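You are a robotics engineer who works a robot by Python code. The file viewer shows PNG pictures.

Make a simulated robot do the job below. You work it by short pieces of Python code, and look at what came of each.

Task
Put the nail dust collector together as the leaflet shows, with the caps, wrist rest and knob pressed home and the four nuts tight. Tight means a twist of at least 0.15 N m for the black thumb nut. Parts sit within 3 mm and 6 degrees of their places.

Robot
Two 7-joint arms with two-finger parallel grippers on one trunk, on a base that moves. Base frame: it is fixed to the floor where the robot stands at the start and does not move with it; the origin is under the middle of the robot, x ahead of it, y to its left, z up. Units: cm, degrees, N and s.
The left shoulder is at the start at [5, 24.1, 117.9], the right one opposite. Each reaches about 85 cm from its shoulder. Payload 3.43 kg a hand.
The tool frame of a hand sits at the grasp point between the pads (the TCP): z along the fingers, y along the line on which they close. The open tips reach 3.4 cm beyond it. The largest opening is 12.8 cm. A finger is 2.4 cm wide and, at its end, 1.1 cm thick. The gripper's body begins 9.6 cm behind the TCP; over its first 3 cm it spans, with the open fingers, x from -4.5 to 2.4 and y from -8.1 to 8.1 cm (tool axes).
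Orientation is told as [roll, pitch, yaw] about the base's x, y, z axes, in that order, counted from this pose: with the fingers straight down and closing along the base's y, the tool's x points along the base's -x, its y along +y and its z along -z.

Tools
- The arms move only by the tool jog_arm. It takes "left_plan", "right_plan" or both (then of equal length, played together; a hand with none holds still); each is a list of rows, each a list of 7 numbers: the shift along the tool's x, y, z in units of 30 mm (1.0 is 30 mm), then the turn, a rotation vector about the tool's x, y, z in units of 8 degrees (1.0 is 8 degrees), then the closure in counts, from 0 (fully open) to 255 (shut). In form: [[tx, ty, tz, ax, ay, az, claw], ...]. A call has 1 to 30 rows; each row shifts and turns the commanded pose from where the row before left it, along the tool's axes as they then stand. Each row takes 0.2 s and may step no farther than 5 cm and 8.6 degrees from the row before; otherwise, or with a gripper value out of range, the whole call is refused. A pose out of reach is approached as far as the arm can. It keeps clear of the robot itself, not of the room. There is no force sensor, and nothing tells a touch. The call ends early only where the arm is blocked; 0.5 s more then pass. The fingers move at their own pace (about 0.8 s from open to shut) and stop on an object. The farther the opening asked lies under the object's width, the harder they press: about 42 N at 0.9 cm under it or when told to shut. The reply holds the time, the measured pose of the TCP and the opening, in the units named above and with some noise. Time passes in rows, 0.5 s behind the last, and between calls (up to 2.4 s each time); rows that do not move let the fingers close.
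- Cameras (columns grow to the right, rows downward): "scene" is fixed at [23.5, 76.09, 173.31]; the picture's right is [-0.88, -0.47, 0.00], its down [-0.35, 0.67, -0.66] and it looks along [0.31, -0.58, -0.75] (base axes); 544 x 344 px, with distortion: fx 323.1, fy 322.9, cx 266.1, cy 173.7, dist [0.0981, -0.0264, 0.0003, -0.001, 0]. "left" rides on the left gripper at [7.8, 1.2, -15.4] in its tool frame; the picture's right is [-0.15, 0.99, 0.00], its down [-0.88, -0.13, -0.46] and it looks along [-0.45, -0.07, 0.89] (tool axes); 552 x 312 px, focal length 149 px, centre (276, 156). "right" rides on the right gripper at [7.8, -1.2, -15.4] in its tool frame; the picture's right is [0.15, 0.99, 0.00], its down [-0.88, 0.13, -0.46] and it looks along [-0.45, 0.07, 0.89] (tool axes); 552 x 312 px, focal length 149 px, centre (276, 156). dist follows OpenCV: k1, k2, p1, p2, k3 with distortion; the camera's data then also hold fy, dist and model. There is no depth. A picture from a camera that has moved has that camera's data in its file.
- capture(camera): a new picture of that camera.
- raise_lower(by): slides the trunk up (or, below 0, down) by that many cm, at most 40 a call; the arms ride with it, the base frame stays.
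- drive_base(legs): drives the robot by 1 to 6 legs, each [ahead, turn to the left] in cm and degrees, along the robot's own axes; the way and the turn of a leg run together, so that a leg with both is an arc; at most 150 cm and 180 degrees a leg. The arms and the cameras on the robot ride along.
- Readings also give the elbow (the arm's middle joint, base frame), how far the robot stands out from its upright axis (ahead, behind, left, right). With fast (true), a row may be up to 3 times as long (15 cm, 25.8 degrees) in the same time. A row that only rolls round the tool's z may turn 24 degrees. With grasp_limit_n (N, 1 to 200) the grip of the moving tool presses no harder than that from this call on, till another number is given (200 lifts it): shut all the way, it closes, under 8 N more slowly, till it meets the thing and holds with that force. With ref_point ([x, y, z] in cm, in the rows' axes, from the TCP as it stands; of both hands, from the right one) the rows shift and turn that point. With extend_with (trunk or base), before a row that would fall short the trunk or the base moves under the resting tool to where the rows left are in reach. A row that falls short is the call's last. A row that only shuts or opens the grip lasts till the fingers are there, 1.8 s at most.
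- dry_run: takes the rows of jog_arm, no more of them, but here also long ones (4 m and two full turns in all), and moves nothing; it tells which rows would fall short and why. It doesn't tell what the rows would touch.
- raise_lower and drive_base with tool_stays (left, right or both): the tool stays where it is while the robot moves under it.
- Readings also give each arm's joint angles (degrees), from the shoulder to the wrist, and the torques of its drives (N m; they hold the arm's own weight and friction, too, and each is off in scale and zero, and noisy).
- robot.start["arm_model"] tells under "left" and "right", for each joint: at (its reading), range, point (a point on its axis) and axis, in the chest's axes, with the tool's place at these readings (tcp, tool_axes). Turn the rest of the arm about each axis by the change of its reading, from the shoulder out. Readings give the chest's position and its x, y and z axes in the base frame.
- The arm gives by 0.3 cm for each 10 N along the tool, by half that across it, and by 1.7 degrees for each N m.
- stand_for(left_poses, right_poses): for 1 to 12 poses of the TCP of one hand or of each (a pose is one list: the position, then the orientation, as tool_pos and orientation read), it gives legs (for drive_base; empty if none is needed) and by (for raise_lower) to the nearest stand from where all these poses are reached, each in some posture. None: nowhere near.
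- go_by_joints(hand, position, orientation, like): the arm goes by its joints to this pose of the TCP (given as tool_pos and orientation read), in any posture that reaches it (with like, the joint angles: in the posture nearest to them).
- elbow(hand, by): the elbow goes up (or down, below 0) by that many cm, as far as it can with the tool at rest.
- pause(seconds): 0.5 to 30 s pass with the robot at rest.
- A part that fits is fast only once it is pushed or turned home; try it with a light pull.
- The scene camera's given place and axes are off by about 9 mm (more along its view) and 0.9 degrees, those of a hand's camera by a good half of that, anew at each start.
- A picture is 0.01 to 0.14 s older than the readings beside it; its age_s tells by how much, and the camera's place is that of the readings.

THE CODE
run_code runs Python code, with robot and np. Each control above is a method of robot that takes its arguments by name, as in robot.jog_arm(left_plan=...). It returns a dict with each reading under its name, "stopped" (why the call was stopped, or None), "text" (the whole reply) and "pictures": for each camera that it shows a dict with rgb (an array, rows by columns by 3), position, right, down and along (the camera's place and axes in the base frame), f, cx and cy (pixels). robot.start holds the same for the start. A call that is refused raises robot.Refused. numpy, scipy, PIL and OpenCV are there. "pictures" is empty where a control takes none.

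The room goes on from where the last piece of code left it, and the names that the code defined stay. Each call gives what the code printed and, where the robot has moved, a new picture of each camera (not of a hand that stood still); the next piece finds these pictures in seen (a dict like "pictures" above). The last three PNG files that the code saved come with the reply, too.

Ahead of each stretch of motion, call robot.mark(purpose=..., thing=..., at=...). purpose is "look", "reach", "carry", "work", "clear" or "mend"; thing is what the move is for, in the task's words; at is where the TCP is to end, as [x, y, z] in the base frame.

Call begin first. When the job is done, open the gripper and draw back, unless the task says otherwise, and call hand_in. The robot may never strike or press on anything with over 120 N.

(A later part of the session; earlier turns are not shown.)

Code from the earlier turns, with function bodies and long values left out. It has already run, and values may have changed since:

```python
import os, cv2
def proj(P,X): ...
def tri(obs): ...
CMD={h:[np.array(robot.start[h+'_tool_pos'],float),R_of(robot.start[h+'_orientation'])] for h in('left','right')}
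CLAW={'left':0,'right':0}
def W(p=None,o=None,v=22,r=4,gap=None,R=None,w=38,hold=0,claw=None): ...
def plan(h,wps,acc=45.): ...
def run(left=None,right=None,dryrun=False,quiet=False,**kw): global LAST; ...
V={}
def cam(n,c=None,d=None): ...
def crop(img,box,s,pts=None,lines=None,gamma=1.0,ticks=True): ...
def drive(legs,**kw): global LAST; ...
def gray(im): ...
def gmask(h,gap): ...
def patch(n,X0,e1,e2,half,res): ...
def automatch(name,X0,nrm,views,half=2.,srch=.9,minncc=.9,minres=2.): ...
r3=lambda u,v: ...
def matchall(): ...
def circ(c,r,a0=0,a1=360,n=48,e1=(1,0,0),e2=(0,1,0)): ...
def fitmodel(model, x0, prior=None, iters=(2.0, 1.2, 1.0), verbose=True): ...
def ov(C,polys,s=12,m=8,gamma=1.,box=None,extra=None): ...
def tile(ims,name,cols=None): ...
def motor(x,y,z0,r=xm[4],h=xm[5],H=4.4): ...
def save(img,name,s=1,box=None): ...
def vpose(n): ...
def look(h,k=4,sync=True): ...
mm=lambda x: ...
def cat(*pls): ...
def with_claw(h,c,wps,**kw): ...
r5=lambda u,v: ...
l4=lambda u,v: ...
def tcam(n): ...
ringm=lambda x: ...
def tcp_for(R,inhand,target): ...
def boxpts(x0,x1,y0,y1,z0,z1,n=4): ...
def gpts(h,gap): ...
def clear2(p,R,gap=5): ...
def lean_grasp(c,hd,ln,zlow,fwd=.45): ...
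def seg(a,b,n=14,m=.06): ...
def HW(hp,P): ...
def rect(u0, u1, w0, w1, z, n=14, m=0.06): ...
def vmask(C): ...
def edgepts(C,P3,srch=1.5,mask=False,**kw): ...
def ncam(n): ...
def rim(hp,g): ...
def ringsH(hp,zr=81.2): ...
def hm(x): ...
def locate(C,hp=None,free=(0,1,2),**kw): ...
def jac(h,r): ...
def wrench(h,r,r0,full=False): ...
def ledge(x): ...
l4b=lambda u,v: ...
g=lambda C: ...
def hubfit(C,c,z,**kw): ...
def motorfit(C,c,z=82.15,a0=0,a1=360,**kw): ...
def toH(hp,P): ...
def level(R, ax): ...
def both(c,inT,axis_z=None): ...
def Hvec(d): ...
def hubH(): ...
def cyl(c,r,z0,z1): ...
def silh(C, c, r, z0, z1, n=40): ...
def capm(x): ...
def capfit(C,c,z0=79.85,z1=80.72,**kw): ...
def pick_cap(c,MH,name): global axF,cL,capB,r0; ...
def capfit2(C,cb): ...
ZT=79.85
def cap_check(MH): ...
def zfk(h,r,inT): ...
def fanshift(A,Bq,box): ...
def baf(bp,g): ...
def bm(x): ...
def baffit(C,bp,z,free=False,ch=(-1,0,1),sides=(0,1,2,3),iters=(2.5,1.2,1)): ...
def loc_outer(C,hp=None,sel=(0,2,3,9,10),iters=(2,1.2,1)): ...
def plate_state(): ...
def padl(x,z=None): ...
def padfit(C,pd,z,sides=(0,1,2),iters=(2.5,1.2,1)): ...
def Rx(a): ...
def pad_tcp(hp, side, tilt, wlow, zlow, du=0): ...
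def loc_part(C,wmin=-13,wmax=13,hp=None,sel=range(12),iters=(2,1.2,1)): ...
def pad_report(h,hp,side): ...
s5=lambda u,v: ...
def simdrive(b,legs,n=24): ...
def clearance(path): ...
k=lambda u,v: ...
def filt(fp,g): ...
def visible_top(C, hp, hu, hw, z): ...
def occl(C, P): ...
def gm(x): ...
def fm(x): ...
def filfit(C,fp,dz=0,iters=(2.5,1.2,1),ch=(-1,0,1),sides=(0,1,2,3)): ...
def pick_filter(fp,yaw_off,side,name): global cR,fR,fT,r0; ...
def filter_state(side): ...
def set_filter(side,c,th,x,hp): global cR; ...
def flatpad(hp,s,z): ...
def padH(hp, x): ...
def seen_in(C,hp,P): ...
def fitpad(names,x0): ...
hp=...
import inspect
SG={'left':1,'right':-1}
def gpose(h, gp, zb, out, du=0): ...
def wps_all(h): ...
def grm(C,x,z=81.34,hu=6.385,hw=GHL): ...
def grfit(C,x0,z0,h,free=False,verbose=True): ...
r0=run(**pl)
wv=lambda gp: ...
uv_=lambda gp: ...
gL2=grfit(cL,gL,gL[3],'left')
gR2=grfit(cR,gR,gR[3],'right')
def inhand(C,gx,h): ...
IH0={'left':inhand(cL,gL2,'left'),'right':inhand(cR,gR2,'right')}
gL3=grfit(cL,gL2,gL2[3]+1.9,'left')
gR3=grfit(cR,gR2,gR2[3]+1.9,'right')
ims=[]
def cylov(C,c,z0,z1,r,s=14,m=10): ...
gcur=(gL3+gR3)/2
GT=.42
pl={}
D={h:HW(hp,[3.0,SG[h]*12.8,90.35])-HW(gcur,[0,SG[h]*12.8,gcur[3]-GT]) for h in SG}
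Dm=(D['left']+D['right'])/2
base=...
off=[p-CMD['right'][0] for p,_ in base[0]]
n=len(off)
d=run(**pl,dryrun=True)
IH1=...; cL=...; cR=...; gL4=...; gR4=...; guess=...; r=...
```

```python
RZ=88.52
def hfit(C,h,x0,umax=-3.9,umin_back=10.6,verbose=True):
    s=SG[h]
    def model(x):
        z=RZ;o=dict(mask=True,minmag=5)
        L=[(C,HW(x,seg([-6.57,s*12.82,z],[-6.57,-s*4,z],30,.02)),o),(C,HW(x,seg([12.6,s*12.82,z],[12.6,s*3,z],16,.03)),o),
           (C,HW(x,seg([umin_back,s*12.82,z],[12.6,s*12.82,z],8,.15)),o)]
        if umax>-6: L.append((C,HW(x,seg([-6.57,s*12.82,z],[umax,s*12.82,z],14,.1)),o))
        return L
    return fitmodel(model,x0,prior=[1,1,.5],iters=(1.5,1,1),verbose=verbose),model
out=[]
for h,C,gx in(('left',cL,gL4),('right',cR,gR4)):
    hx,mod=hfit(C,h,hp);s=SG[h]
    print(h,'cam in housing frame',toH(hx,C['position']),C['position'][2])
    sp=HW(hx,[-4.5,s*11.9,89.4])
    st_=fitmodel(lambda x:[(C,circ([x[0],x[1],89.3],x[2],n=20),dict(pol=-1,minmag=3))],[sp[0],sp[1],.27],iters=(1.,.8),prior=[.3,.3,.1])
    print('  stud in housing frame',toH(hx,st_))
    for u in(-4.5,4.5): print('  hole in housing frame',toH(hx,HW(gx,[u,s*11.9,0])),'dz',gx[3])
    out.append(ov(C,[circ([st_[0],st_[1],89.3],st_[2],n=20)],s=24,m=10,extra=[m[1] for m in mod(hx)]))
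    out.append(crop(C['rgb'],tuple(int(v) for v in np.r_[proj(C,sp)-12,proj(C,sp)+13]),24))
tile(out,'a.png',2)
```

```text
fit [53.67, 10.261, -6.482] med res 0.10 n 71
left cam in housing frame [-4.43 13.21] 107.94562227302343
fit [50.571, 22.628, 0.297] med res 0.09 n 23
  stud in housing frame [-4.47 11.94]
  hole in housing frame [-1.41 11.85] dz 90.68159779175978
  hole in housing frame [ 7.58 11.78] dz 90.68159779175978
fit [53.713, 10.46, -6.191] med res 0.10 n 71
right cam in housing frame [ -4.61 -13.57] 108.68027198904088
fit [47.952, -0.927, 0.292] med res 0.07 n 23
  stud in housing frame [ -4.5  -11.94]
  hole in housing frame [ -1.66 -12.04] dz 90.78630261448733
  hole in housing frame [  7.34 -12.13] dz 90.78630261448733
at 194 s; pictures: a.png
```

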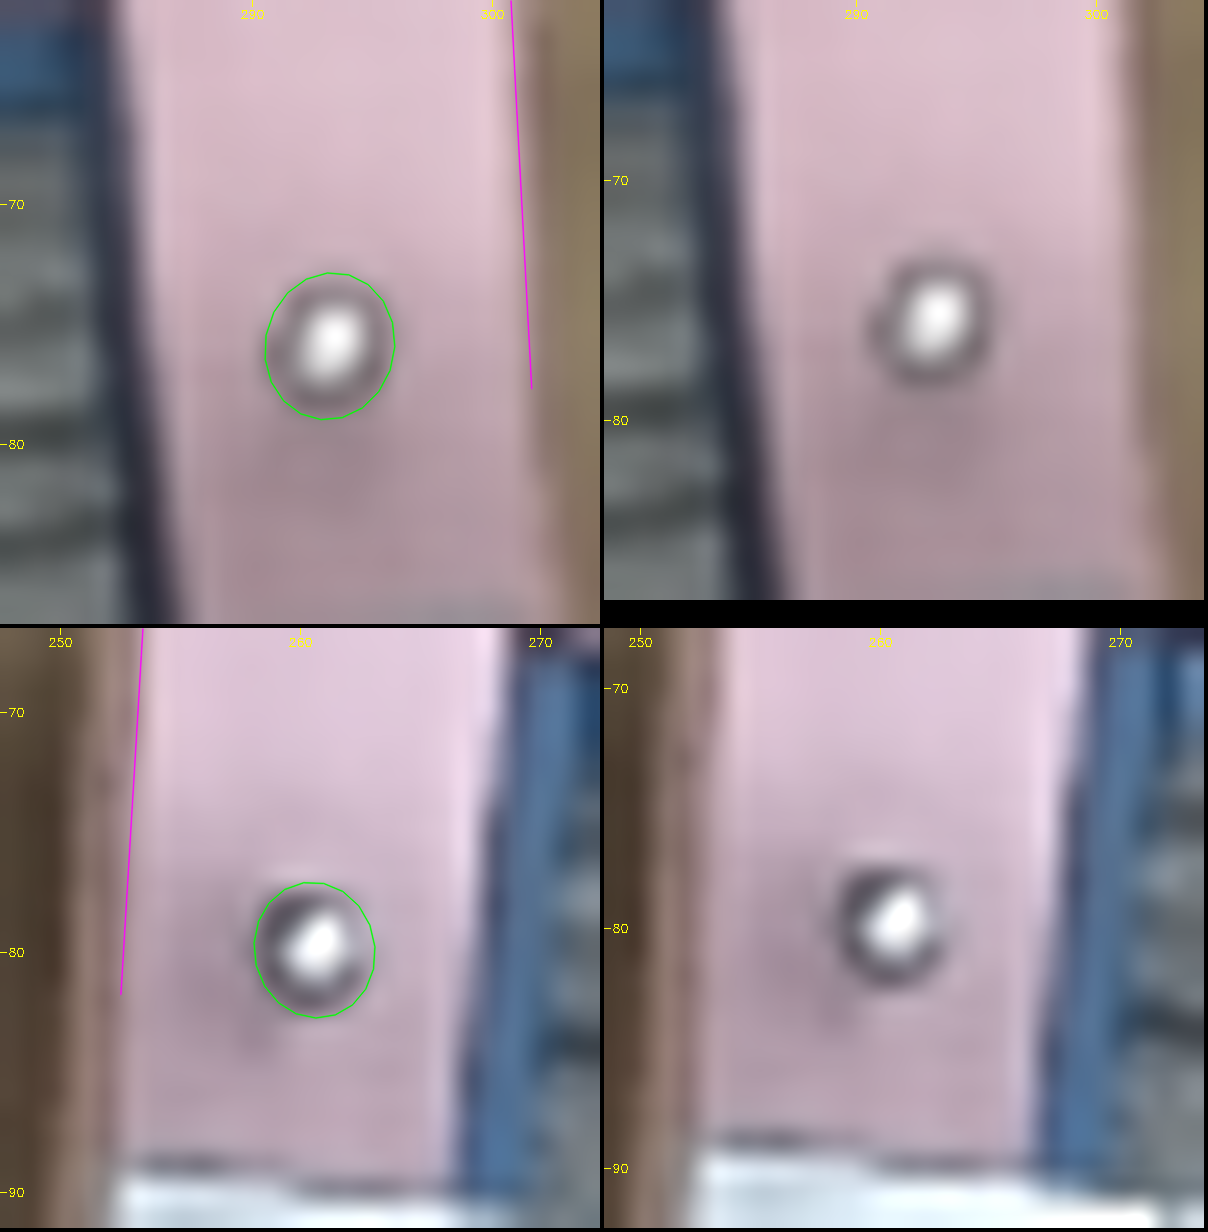

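```python
def both(dl,dr,v=3,acc=15,quiet=True):
    D={'left':Hvec(dl[:2])+[0,0,dl[2]],'right':Hvec(dr[:2])+[0,0,dr[2]]}
    Lm=max(np.linalg.norm(D[h]) for h in D);pl={}
    for h in SG: pl[h]=plan(h,[W(CMD[h][0]+D[h],v=max(1e-3,v*np.linalg.norm(D[h])/Lm))],acc=max(1e-3,acc*np.linalg.norm(D[h])/Lm))
    return run(**pl,quiet=quiet)
def gmeasure(show=True):
    global cL,cR,GH,HX
    cL=look('left',sync=False);cR=look('right',sync=False);out=[];res={}
    for h,C in(('left',cL),('right',cR)):
        s=SG[h];x0,z0=guess(C,h,IH1)
        def model(x):
            z=x[3];o=dict(mask=True,minmag=6)
            return [(C,HW(x,circ([u,s*11.9,z],x[4],n=16)),o) for u in(-4.5,4.5)]
        gx=fitmodel(model,list(x0)+[z0,.32],prior=[1,1,1,.05,.03],iters=(1.2,1,1),verbose=False)
        hx,mod=hfit(C,h,hp,umax=-7,umin_back=7.8,verbose=False)
        res[h]=[toH(hx,HW(gx,[u,s*11.9,0]))-[u+.01,s*11.92] for u in(-4.5,4.5)]
        print(h,'hole-stud front',res[h][0],'back',res[h][1],'top z %.2f'%gx[3],'housing',hx,'cam',toH(hx,C['position']))
        for u in(-4.5,4.5):
            out.append(ov(C,[HW(gx,circ([u,s*11.9,gx[3]],.32,n=16))],s=16,m=12,extra=[circ(HW(hx,[u+.01,s*11.92,89.45]),.2,n=16)]+[m[1] for m in mod(hx)]))
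    if show: tile(out,'a.png',4)
    return res
IH1={'left':inhand(cL,gL4,'left'),'right':inhand(cR,gR4,'right')}
rh=both([-3.08,.1,-.42],[-2.84,.1,-.5],v=3,quiet=False)
res=gmeasure()
tile([crop(cL['rgb'],(200,60,350,230),6),crop(cR['rgb'],(205,60,355,230),6)],'b.png')
```

```text
left t 195.4 cmd [54.71 19.12 93.5 ] [-11.    0.   -6.2] | meas-cmd [ 0.12  0.68 -0.14] [-10.0, 0.0, -6.3] | fk-cmd [ 0.13  0.62 -0.1 ] [-10.   -0.1  -6.2] gap 7.59
   q [87.6, 64.0, -90.4, 132.9, 90.5, -79.3, 71.6] tq [9.54, -3.6, 7.16, 2.3, 1.18, 3.19, 0.0] elbow [47.22, 52.82, 117.1] chest [18.81, 5.56, 117.99]
right t 195.4 cmd [52.77  1.77 93.39] [11.   0.  -6.4] | meas-cmd [-0.05 -0.82 -0.04] [9.9, 0.1, -6.4] | fk-cmd [ 0.03 -0.84 -0.05] [10.   0.  -6.4] gap 7.61
   q [89.6, 20.9, -92.3, 115.0, -91.6, 77.9, -88.6] tq [11.51, -3.02, 9.84, 0.51, -0.19, -3.24, 0.15] elbow [47.43, -32.73, 117.75] chest [18.81, 5.56, 117.99]
view L61
view R63
left hole-stud front [-0.06 -0.13] back [-0.06 -0.04] top z 90.26 housing [53.56 10.36 -7.07] cam [-7.57 13.11]
right hole-stud front [-0.05  0.07] back [-0.05 -0.02] top z 90.32 housing [53.63 10.45 -5.61] cam [ -7.44 -13.3 ]
at 195 s; pictures: scene, right, left, a.png, b.png
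```

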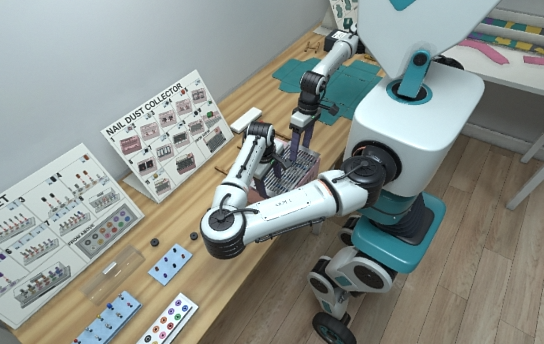

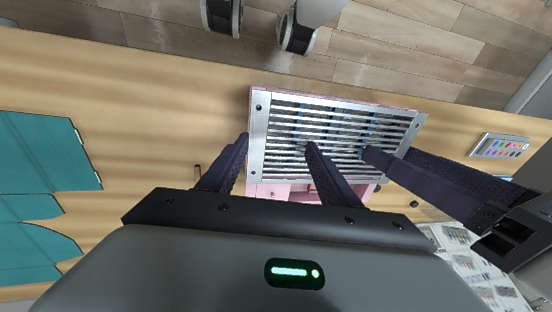

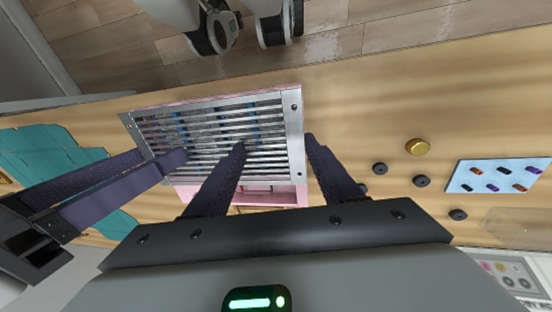

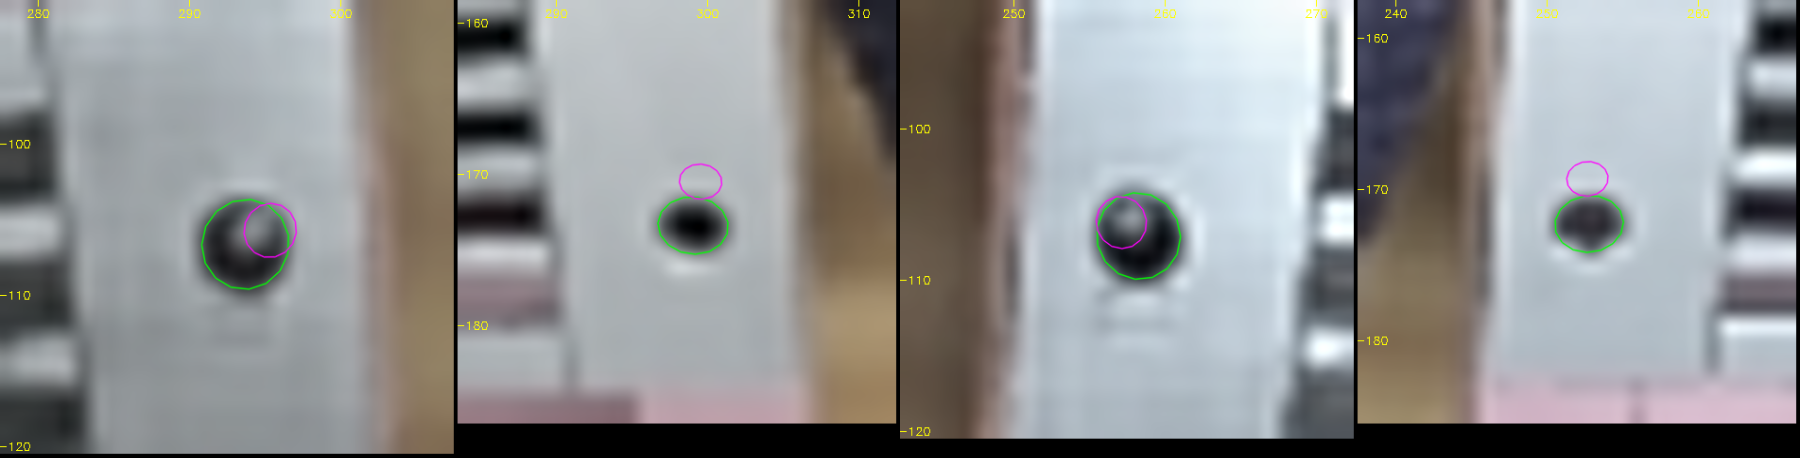

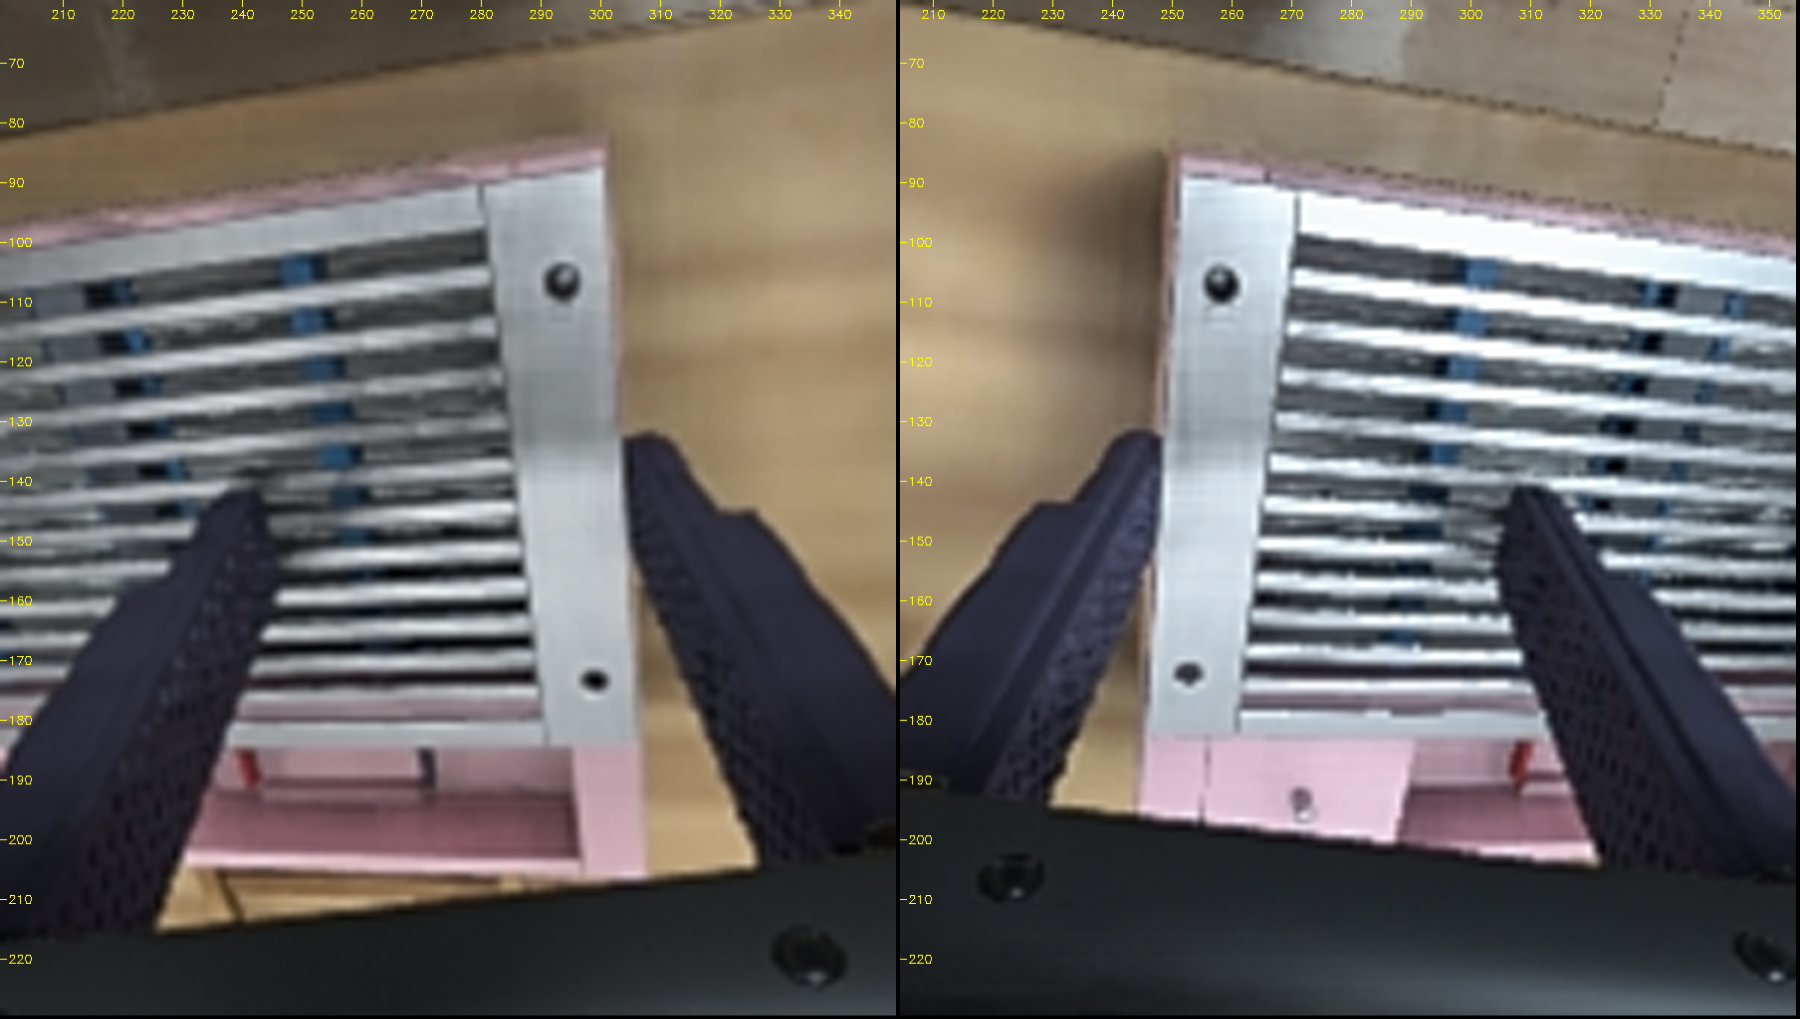

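```python
r=both([0,0,-.82],[0,0,-.88],v=1.2,quiet=False)
for h in SG: print(h,'dF',wrench(h,r,rh))
res=gmeasure()
for h,C in(('left',cL),('right',cR)):
    gx=grfit(C,*guess(C,h,IH1),h);print(h,np.array(inhand(C,gx,h))-IH1[h])
tile([crop(cL['rgb'],(200,60,350,230),6),crop(cR['rgb'],(205,60,355,230),6)],'b.png')
```

```text
left t 196.5 cmd [54.71 19.12 92.68] [-11.    0.   -6.2] | meas-cmd [0.04 0.71 0.07] [-9.9, 0.0, -6.3] | fk-cmd [0.17 0.62 0.06] [-9.9 -0.1 -6.3] gap 7.59
   q [86.7, 63.8, -90.9, 132.6, 89.4, -78.7, 71.4] tq [9.19, -3.66, 6.72, 1.65, 1.04, 3.33, 0.04] elbow [47.4, 52.56, 117.02] chest [18.78, 5.57, 118.0]
right t 196.5 cmd [52.77  1.77 92.51] [11.   0.  -6.4] | meas-cmd [-0.03 -0.85  0.25] [10.1, 0.0, -6.4] | fk-cmd [ 0.02 -0.84  0.23] [10.   0.1 -6.5] gap 7.62
   q [89.0, 20.9, -92.9, 114.9, -92.4, 77.4, -88.6] tq [10.31, -3.04, 8.44, 0.86, 0.12, -2.84, 0.19] elbow [47.82, -33.0, 117.57] chest [18.78, 5.57, 118.0]
left dF [-0.93  0.76  2.4 ]
right dF [1.42 1.03 3.  ]
view L62
view R64
left hole-stud front [-0.02  0.25] back [-0.02  0.11] top z 89.63 housing [53.79 10.09 -5.6 ] cam [-7.49 13.56]
right hole-stud front [-0.04  0.15] back [-0.04  0.03] top z 89.66 housing [53.64 10.31 -5.59] cam [ -7.45 -13.26]
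fit [53.644, 10.299, -6.504, 89.602, 0.348] med res 0.20 n 95
left [[ 0.   -0.03  0.02]
 [ 0.    0.03  0.02]]
fit [53.787, 10.375, -6.271, 89.643, 0.343] med res 0.18 n 92
right [[-0.02 -0.03  0.09]
 [-0.02  0.02  0.08]]
at 197 s; pictures: scene, right, left, a.png, b.png
```

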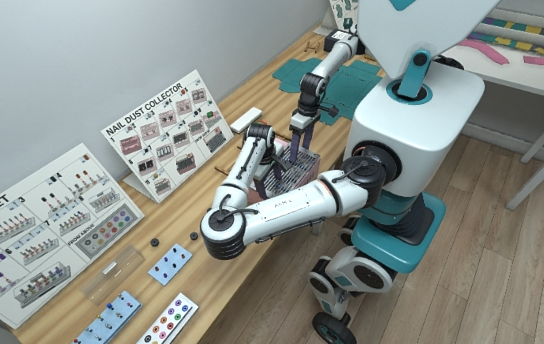

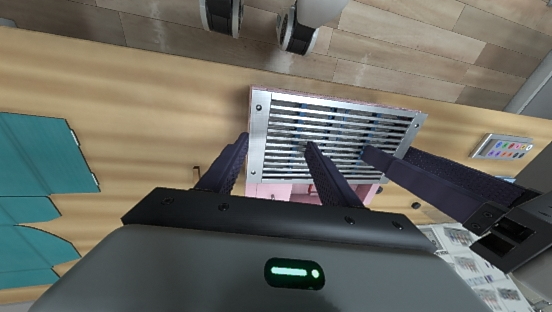

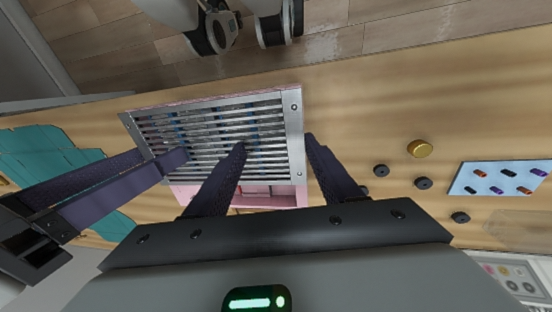

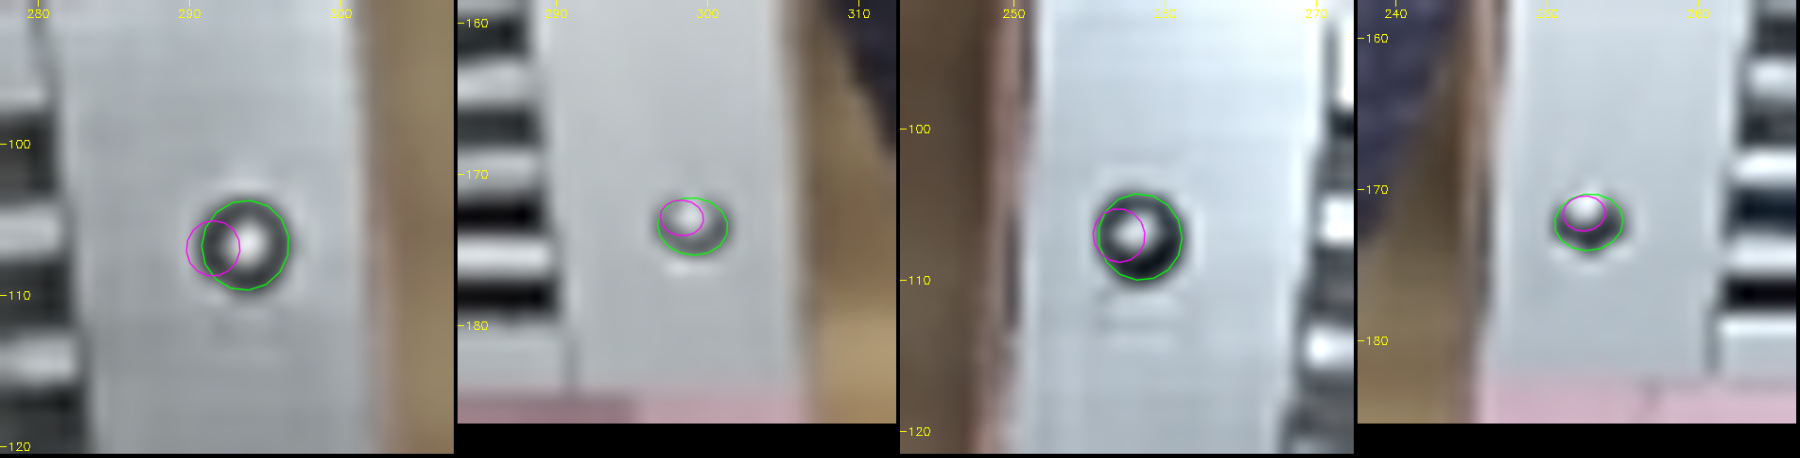

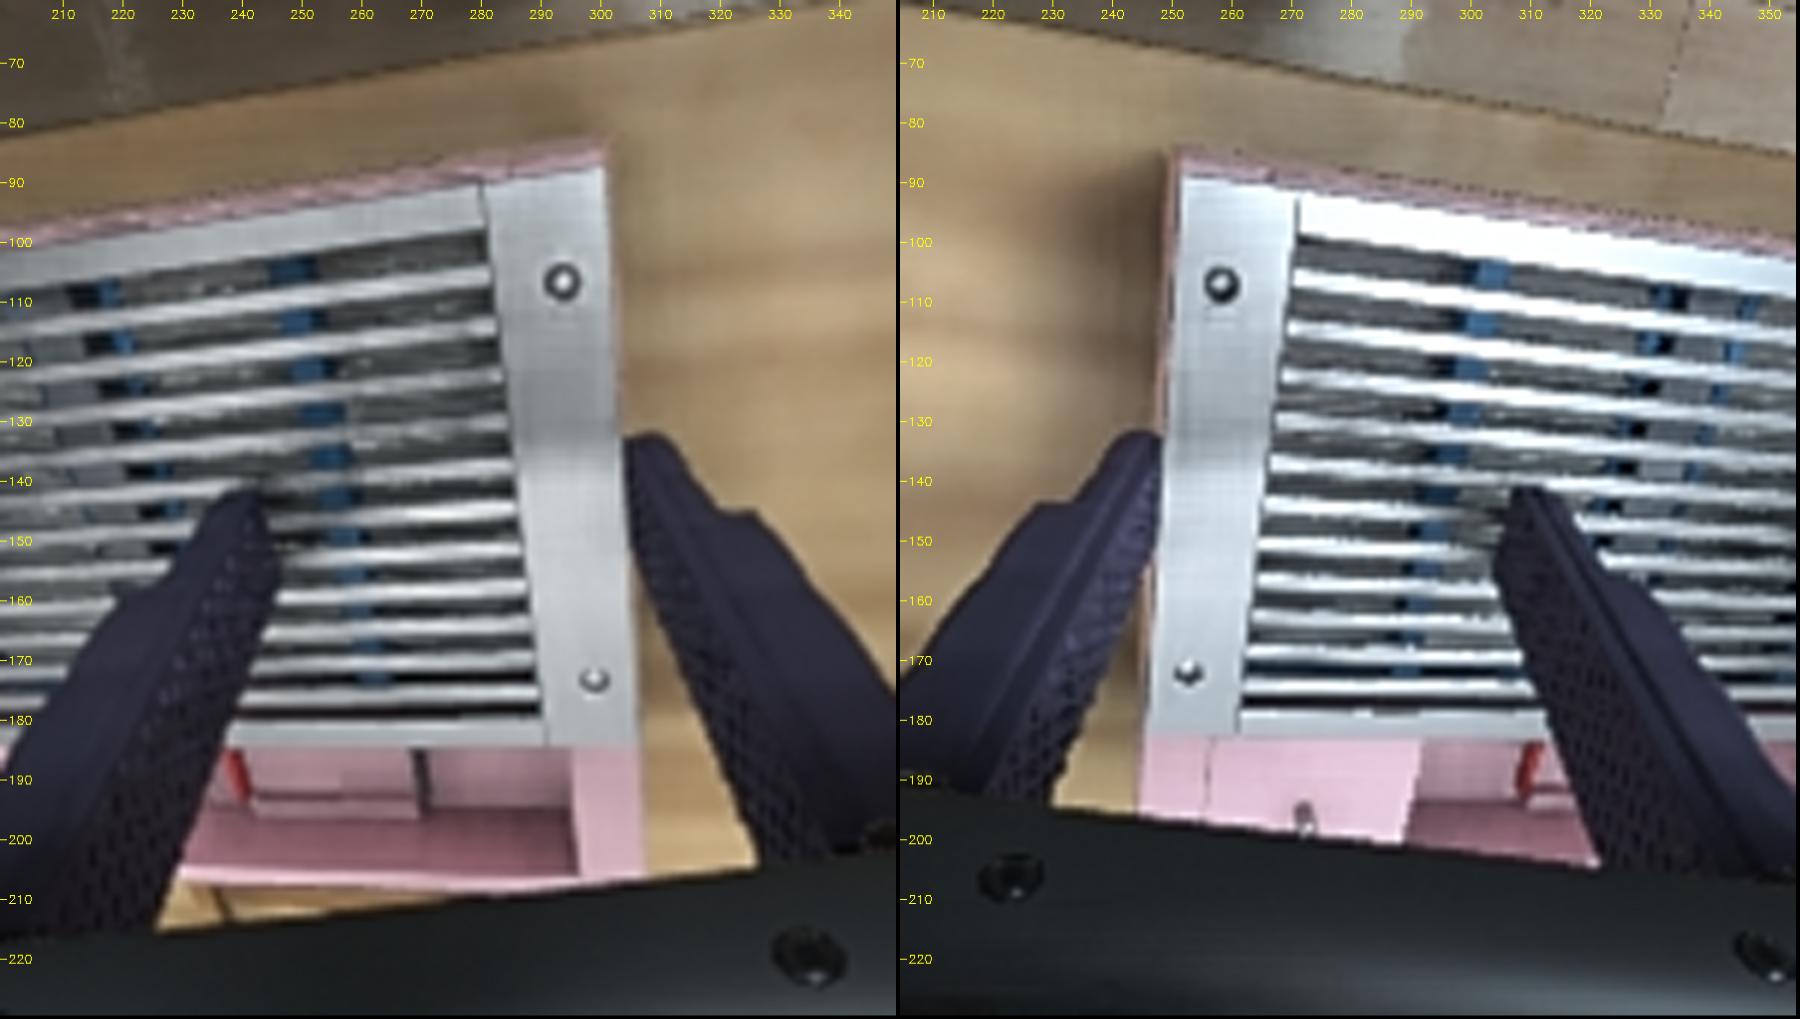

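```python
pl={}
for h in SG:
    p=CMD[h][0];w_=SG[h]*wv(hp)
    pl[h]=plan(h,[W(p+[0,0,-.32]+w_*.2,v=1.0,r=.1),W(p+[0,0,-.38]+w_*1.1,v=1.2,r=.1),W(p+[0,0,-.1]+w_*1.9,v=2)],acc=10)
r=run(**pl)
cL=look('left');cR=look('right')
g0=[53.71,10.35,-6.4]
gL5=grfit(cL,g0,88.95,'left');gR5=grfit(cR,g0,88.95,'right')
tile([ov(cL,grm(cL,gL5,gL5[3])[:4],s=6,box=(200,60,350,230)),ov(cR,grm(cR,gR5,gR5[3])[:4],s=6,box=(205,60,355,230))],'a.png')
```

```text
left t 198.7 cmd [54.92 21.01 92.58] [-11.    0.   -6.2] | meas-cmd [0.03 0.28 0.05] [-11.2, -0.1, -6.3] | fk-cmd [ 0.05  0.19 -0.01] [-11.1  -0.2  -6.4] gap 7.48
   q [85.9, 67.9, -90.6, 132.9, 90.0, -77.5, 67.3] tq [8.82, 0.34, 5.32, 0.46, 0.13, 0.14, -0.01] elbow [45.3, 54.28, 116.94] chest [18.8, 5.56, 117.99]
right t 198.7 cmd [52.55 -0.12 92.41] [11.   0.  -6.4] | meas-cmd [-0.07 -0.31  0.12] [11.3, 0.0, -6.4] | fk-cmd [-0.05 -0.41  0.01] [11.2  0.1 -6.5] gap 7.5
   q [88.3, 24.7, -93.0, 117.4, -93.0, 76.2, -89.9] tq [12.19, 0.05, 6.56, 0.25, -0.01, -0.12, 0.1] elbow [46.63, -34.84, 116.78] chest [18.8, 5.56, 117.99]
view L63
view R65
fit [53.685, 10.305, -6.521, 88.82, 0.358] med res 0.19 n 94
fit [53.697, 10.506, -6.216, 88.807, 0.347] med res 0.16 n 89
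at 199 s; pictures: scene, right, left, a.png
```

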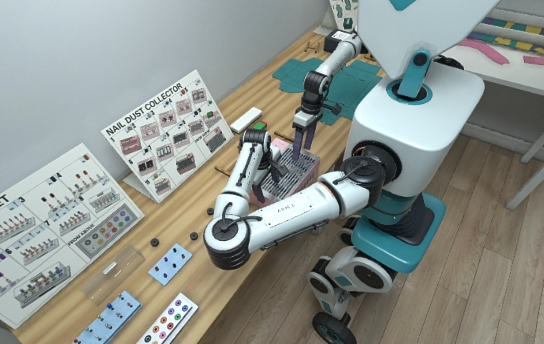

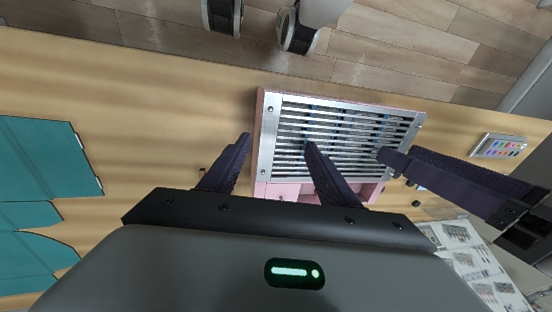

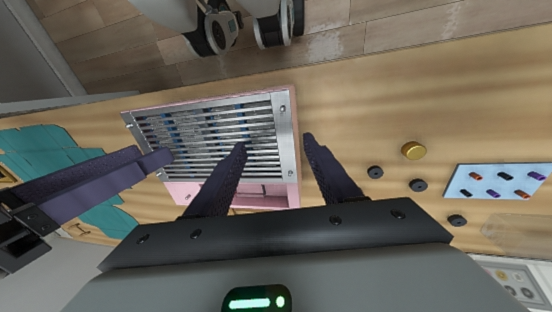

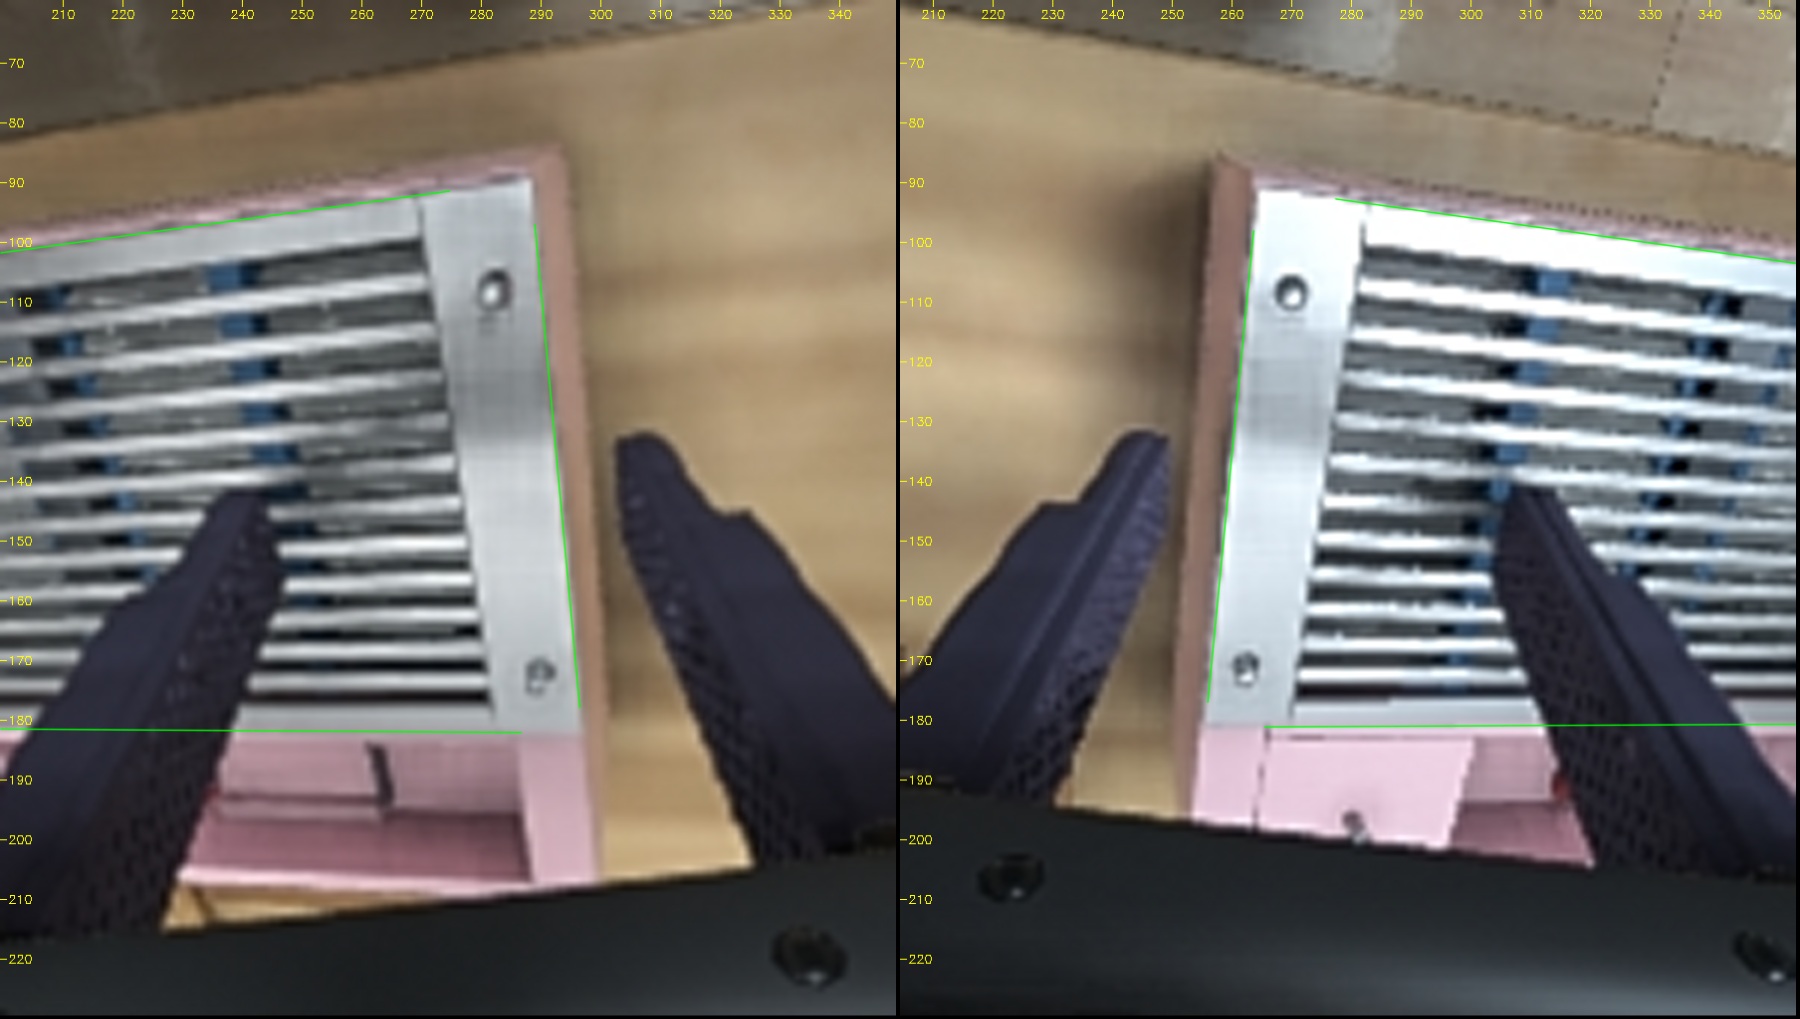

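```python
NUT={1:(71.44,32.13),2:(66.8,35.42),3:(70.55,42.48),4:(80.11,49.96),'k':(63.5,41)}
ims=[]
for k,c_ in NUT.items():
    best=[]
    for n in V:
        if V[n]['h']=='scene': continue
        C=cam(n);P=np.array([c_[0],c_[1],80.6]);d=P-C['position']
        if d@C['along']<5: continue
        u=proj(C,P)
        if not(15<u[0]<537 and 15<u[1]<195): continue
        best.append((np.linalg.norm(d),n))
    best.sort();print(k,[(n,round(d)) for d,n in best[:10]])
    for d,n in [best[0],best[2],best[4],best[6]]:
        C=cam(n);u=proj(C,np.array([c_[0],c_[1],80.6]));m=int(149*2.4/d*1.3)
        b=(max(0,int(u[0])-m),max(0,int(u[1])-m),int(u[0])+m,int(u[1])+m);im=crop(C['rgb'],b,max(3,int(170/m)),gamma=.6);cv2.putText(im,f'{k} {n}',(30,40),0,.7,(0,255,0),2);ims.append(im)
tile(ims,'a.png',4)
```

```text
1 [('L30', 18), ('L29', 18), ('L37', 18), ('L38', 19), ('L20', 20), ('L21', 20), ('L28', 20), ('L57', 21), ('L58', 21), ('L56', 22)]
2 [('L29', 17), ('L30', 17), ('L20', 18), ('L21', 18), ('L28', 20), ('L19', 21), ('L5', 23), ('L6', 23), ('L4', 30), ('L55', 33)]
3 [('L37', 19), ('L38', 19), ('L36', 23), ('L5', 25), ('L6', 25), ('L14', 27), ('L13', 27), ('L12', 30), ('L4', 31), ('L55', 34)]
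4 [('L37', 24), ('L38', 24), ('L36', 27), ('L14', 29), ('L13', 30), ('L12', 32), ('L55', 39), ('L2', 56), ('L40', 57), ('L39', 58)]
k [('L5', 21), ('L6', 21), ('L19', 21), ('L4', 28), ('L12', 29), ('L55', 33), ('L63', 34), ('L60', 35), ('L62', 35), ('L61', 35)]
at 199 s; pictures: a.png
```

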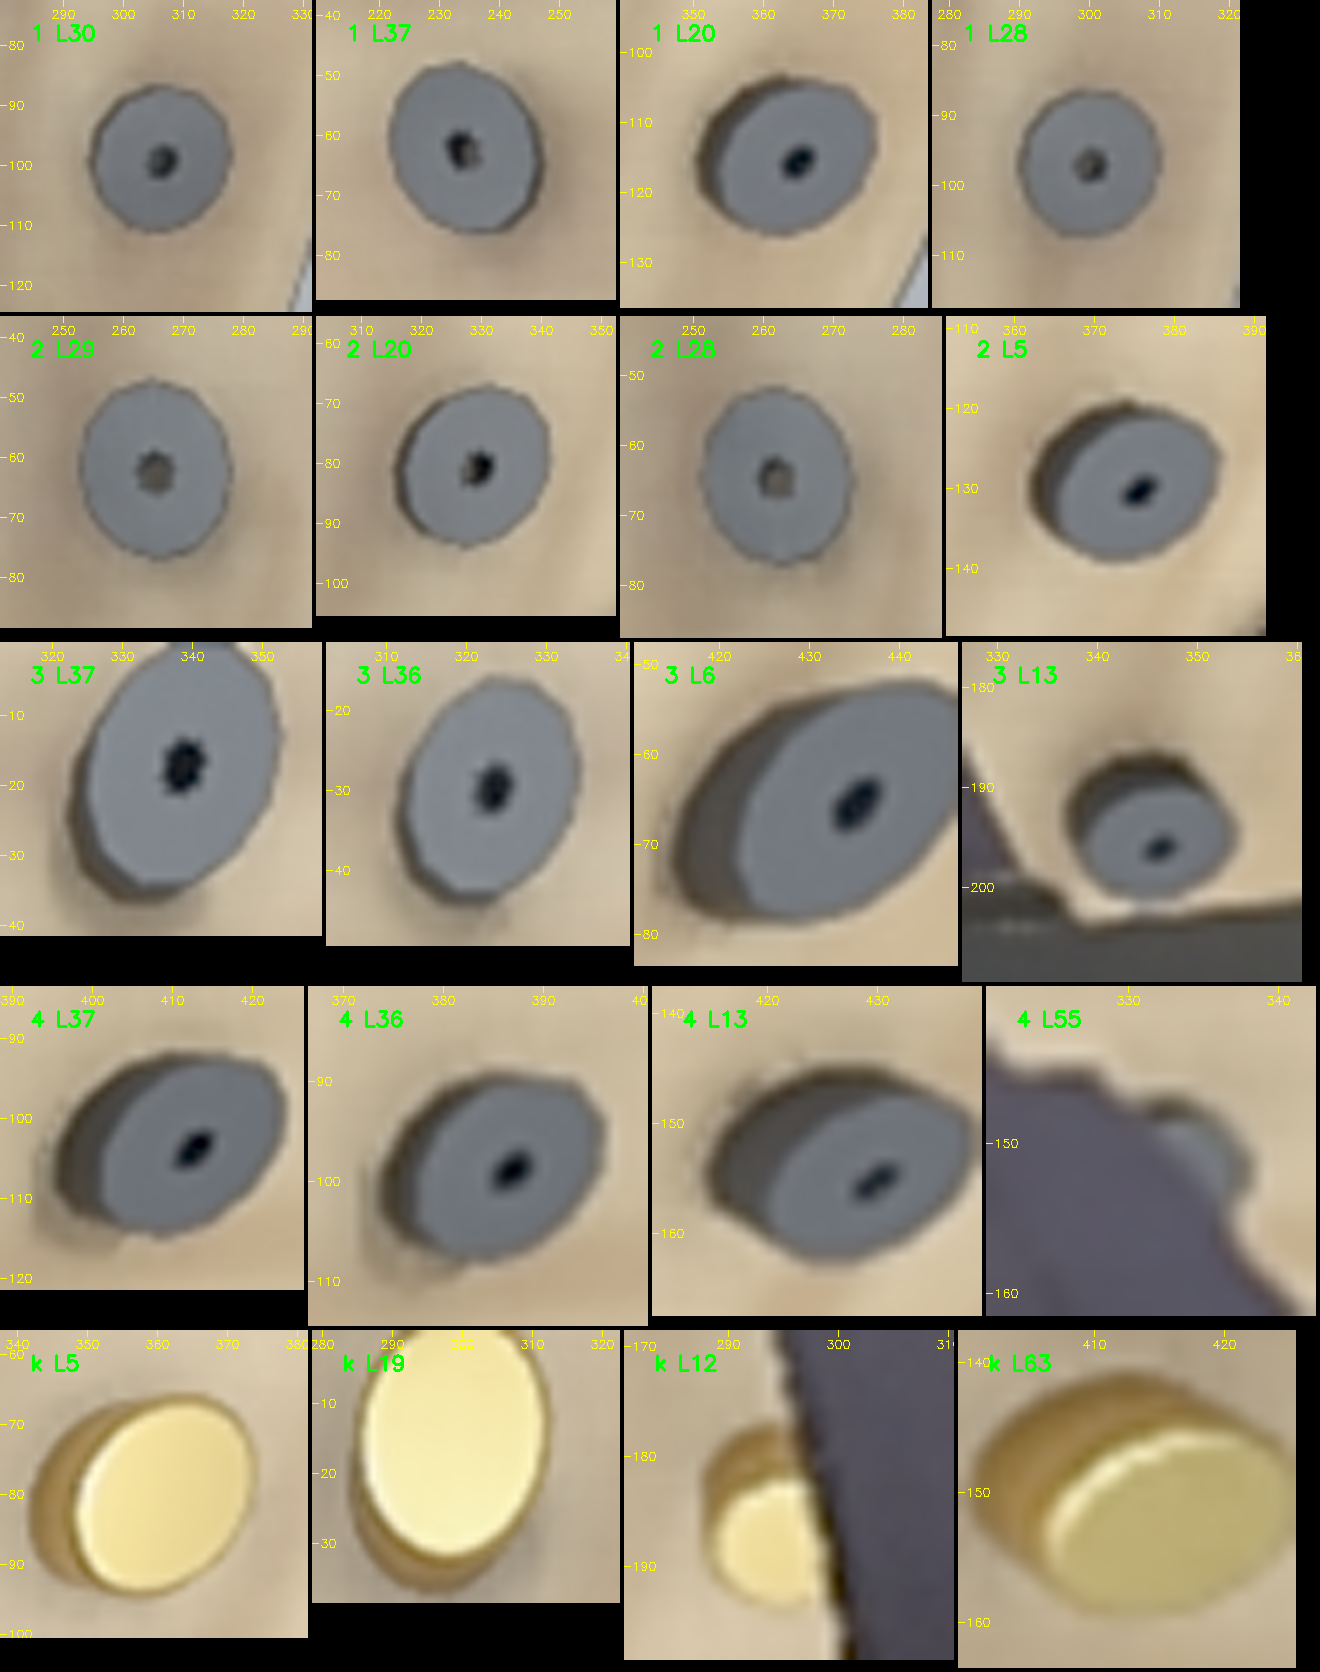

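```python
def cylfit(views,c0,r0_,z1,z0=ZT,hole=True,pol=-1,free_z0=False,prior=(1,1,.5,.5,.3),iters=(2,1.2,1)):
    Cs=[cam(n) if isinstance(n,str) else n for n in views]
    def model(x):
        L=[]
        for C in Cs:
            zb=x[4]
            d=np.linalg.norm(np.array(C['position'][:2])-np.array(c0[:2]))
            if d>r0_*2.5: L+=[(C,P,dict(mask=True,minmag=8,**({'pol':pol} if pol else {}))) for P in silh(C,x,x[2],zb,x[3])]
            else: L.append((C,circ([x[0],x[1],x[3]],x[2]),dict(mask=True,minmag=8,**({'pol':pol} if pol else {}))))
            if hole: L.append((C,circ([x[0],x[1],x[3]],.29,n=16),dict(mask=True,minmag=6,pol=-1)))
        return L
    return fitmodel(model,[c0[0],c0[1],r0_,z1,z0],prior=list(prior),iters=iters)
NF={}
NF[1]=cylfit(['L30','L37','L20','L57','L56','L59'],NUT[1],1.3,81.2)
NF[2]=cylfit(['L29','L20','L5','L4','L63'],NUT[2],1.3,81.2)
NF[3]=cylfit(['L37','L36','L6','L13','L63'],NUT[3],1.3,81.2)
NF[4]=cylfit(['L37','L36','L13','L63'],NUT[4],1.3,81.2)
k0=tri([(cam('L5'),(361,80.5)),(cam('L19'),(299,15)),(cam('L63'),(415.5,152.3))]);print(k0)
KF=cylfit(['L5','L19','L63','L4'],k0[0],1.6,k0[0][2],hole=False,pol=0)
ims=[]
for k,n in((1,'L56'),(2,'L5'),(3,'L6'),(4,'L13')):
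    x_=NF[k];ims.append(ov(cam(n),cyl(x_,x_[2],x_[4],x_[3]),s=10,gamma=.6))
for n in('L5','L19','L63','L4'): ims.append(ov(cam(n),cyl(KF,KF[2],KF[4],KF[3]),s=10,gamma=.8))
tile(ims,'a.png',4)
```

```text
fit [71.439, 32.162, 1.225, 81.132, 80.2] med res 0.20 n 341
fit [66.762, 35.444, 1.229, 81.186, 80.356] med res 0.20 n 293
fit [70.578, 42.46, 1.213, 81.195, 80.257] med res 0.21 n 272
fit [80.141, 50.002, 1.166, 81.24, 79.867] med res 0.25 n 175
(array([63.16, 40.88, 81.47]), [array([-0.2,  0. ]), array([0.3, 0.6]), array([ 0.4, -0.1])])
fit [63.124, 40.846, 1.378, 81.565, 79.946] med res 0.10 n 123
at 199 s; pictures: a.png
```

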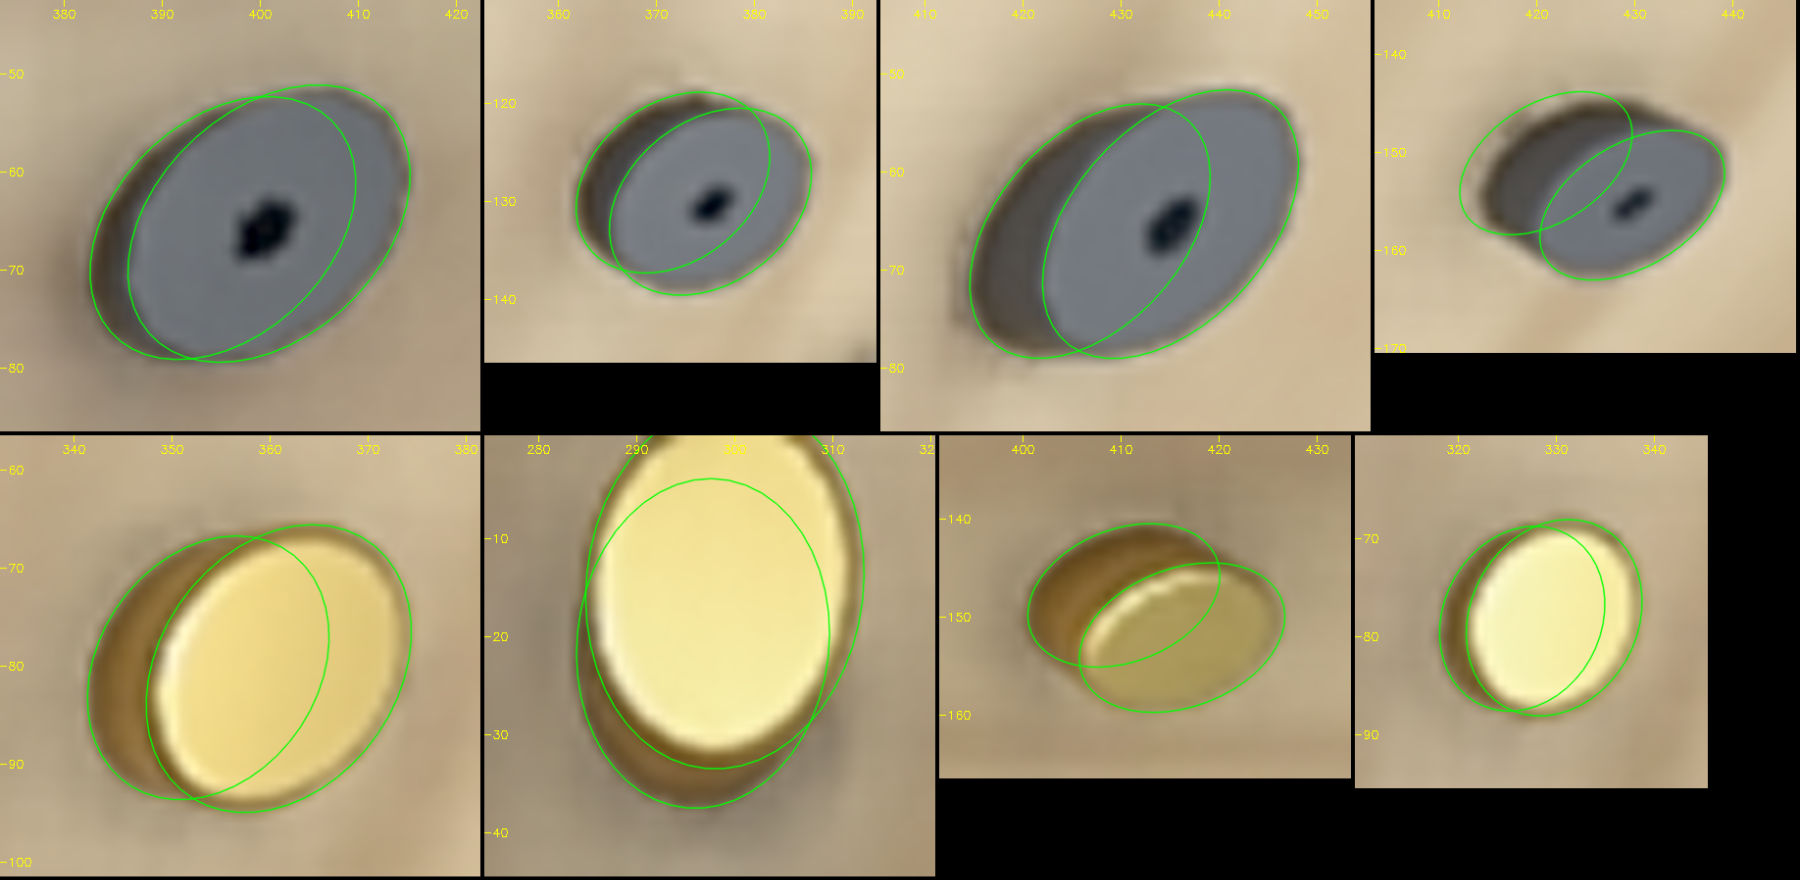

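```python
def nearest(P,k=8,vmax=195):
    best=[]
    for n in V:
        if V[n]['h']=='scene': continue
        C=cam(n);d=np.array(P)-C['position']
        if d@C['along']<5: continue
        u=proj(C,np.array(P,float))
        if not(15<u[0]<537 and 12<u[1]<vmax): continue
        best.append((round(float(np.linalg.norm(d)),1),n))
    best.sort();return best[:k]
def around(n,P,rad,px=440,gamma=.8):
    C=cam(n);u=proj(C,np.array(P,float));d=(np.array(P)-C['position'])@C['along'];m=int(149*rad/d*1.15)
    b=(max(0,int(u[0])-m),max(0,int(u[1])-m),min(552,int(u[0])+m),min(312,int(u[1])+m));im=crop(C['rgb'],b,max(2,int(px/2/m)),gamma=gamma);cv2.putText(im,n,(30,45),0,.7,(0,255,0),2);return im
print(nearest([78,-13,81],14));print(nearest(HW(hp,[9.5,3,86]),24))
tile([around(n,[78,-13,81],4.5,580) for n in['R38','R58','R59','R61','L2','R41']],'a.png',3)
```

```text
[(22.7, 'R59'), (22.7, 'R60'), (24.2, 'R58'), (24.2, 'R61'), (25.9, 'R39'), (26.0, 'R40'), (26.9, 'R38'), (38.2, 'R15'), (38.2, 'R16'), (38.2, 'R17'), (38.2, 'R18'), (38.2, 'R19'), (38.2, 'R29'), (38.2, 'R30')]
[(17.1, 'L58'), (17.3, 'L57'), (17.9, 'R7'), (17.9, 'R8'), (18.4, 'L59'), (19.0, 'L11'), (19.0, 'R6'), (19.3, 'R14'), (19.4, 'L56'), (19.6, 'L27'), (19.7, 'L24'), (19.7, 'L25'), (20.0, 'L26'), (20.4, 'L23'), (20.5, 'R13'), (20.9, 'L10'), (21.4, 'L18'), (21.5, 'L9'), (21.7, 'L8'), (21.9, 'R60'), (22.0, 'L33'), (22.1, 'L35'), (22.2, 'R59'), (22.3, 'L34')]
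at 199 s; pictures: a.png
```

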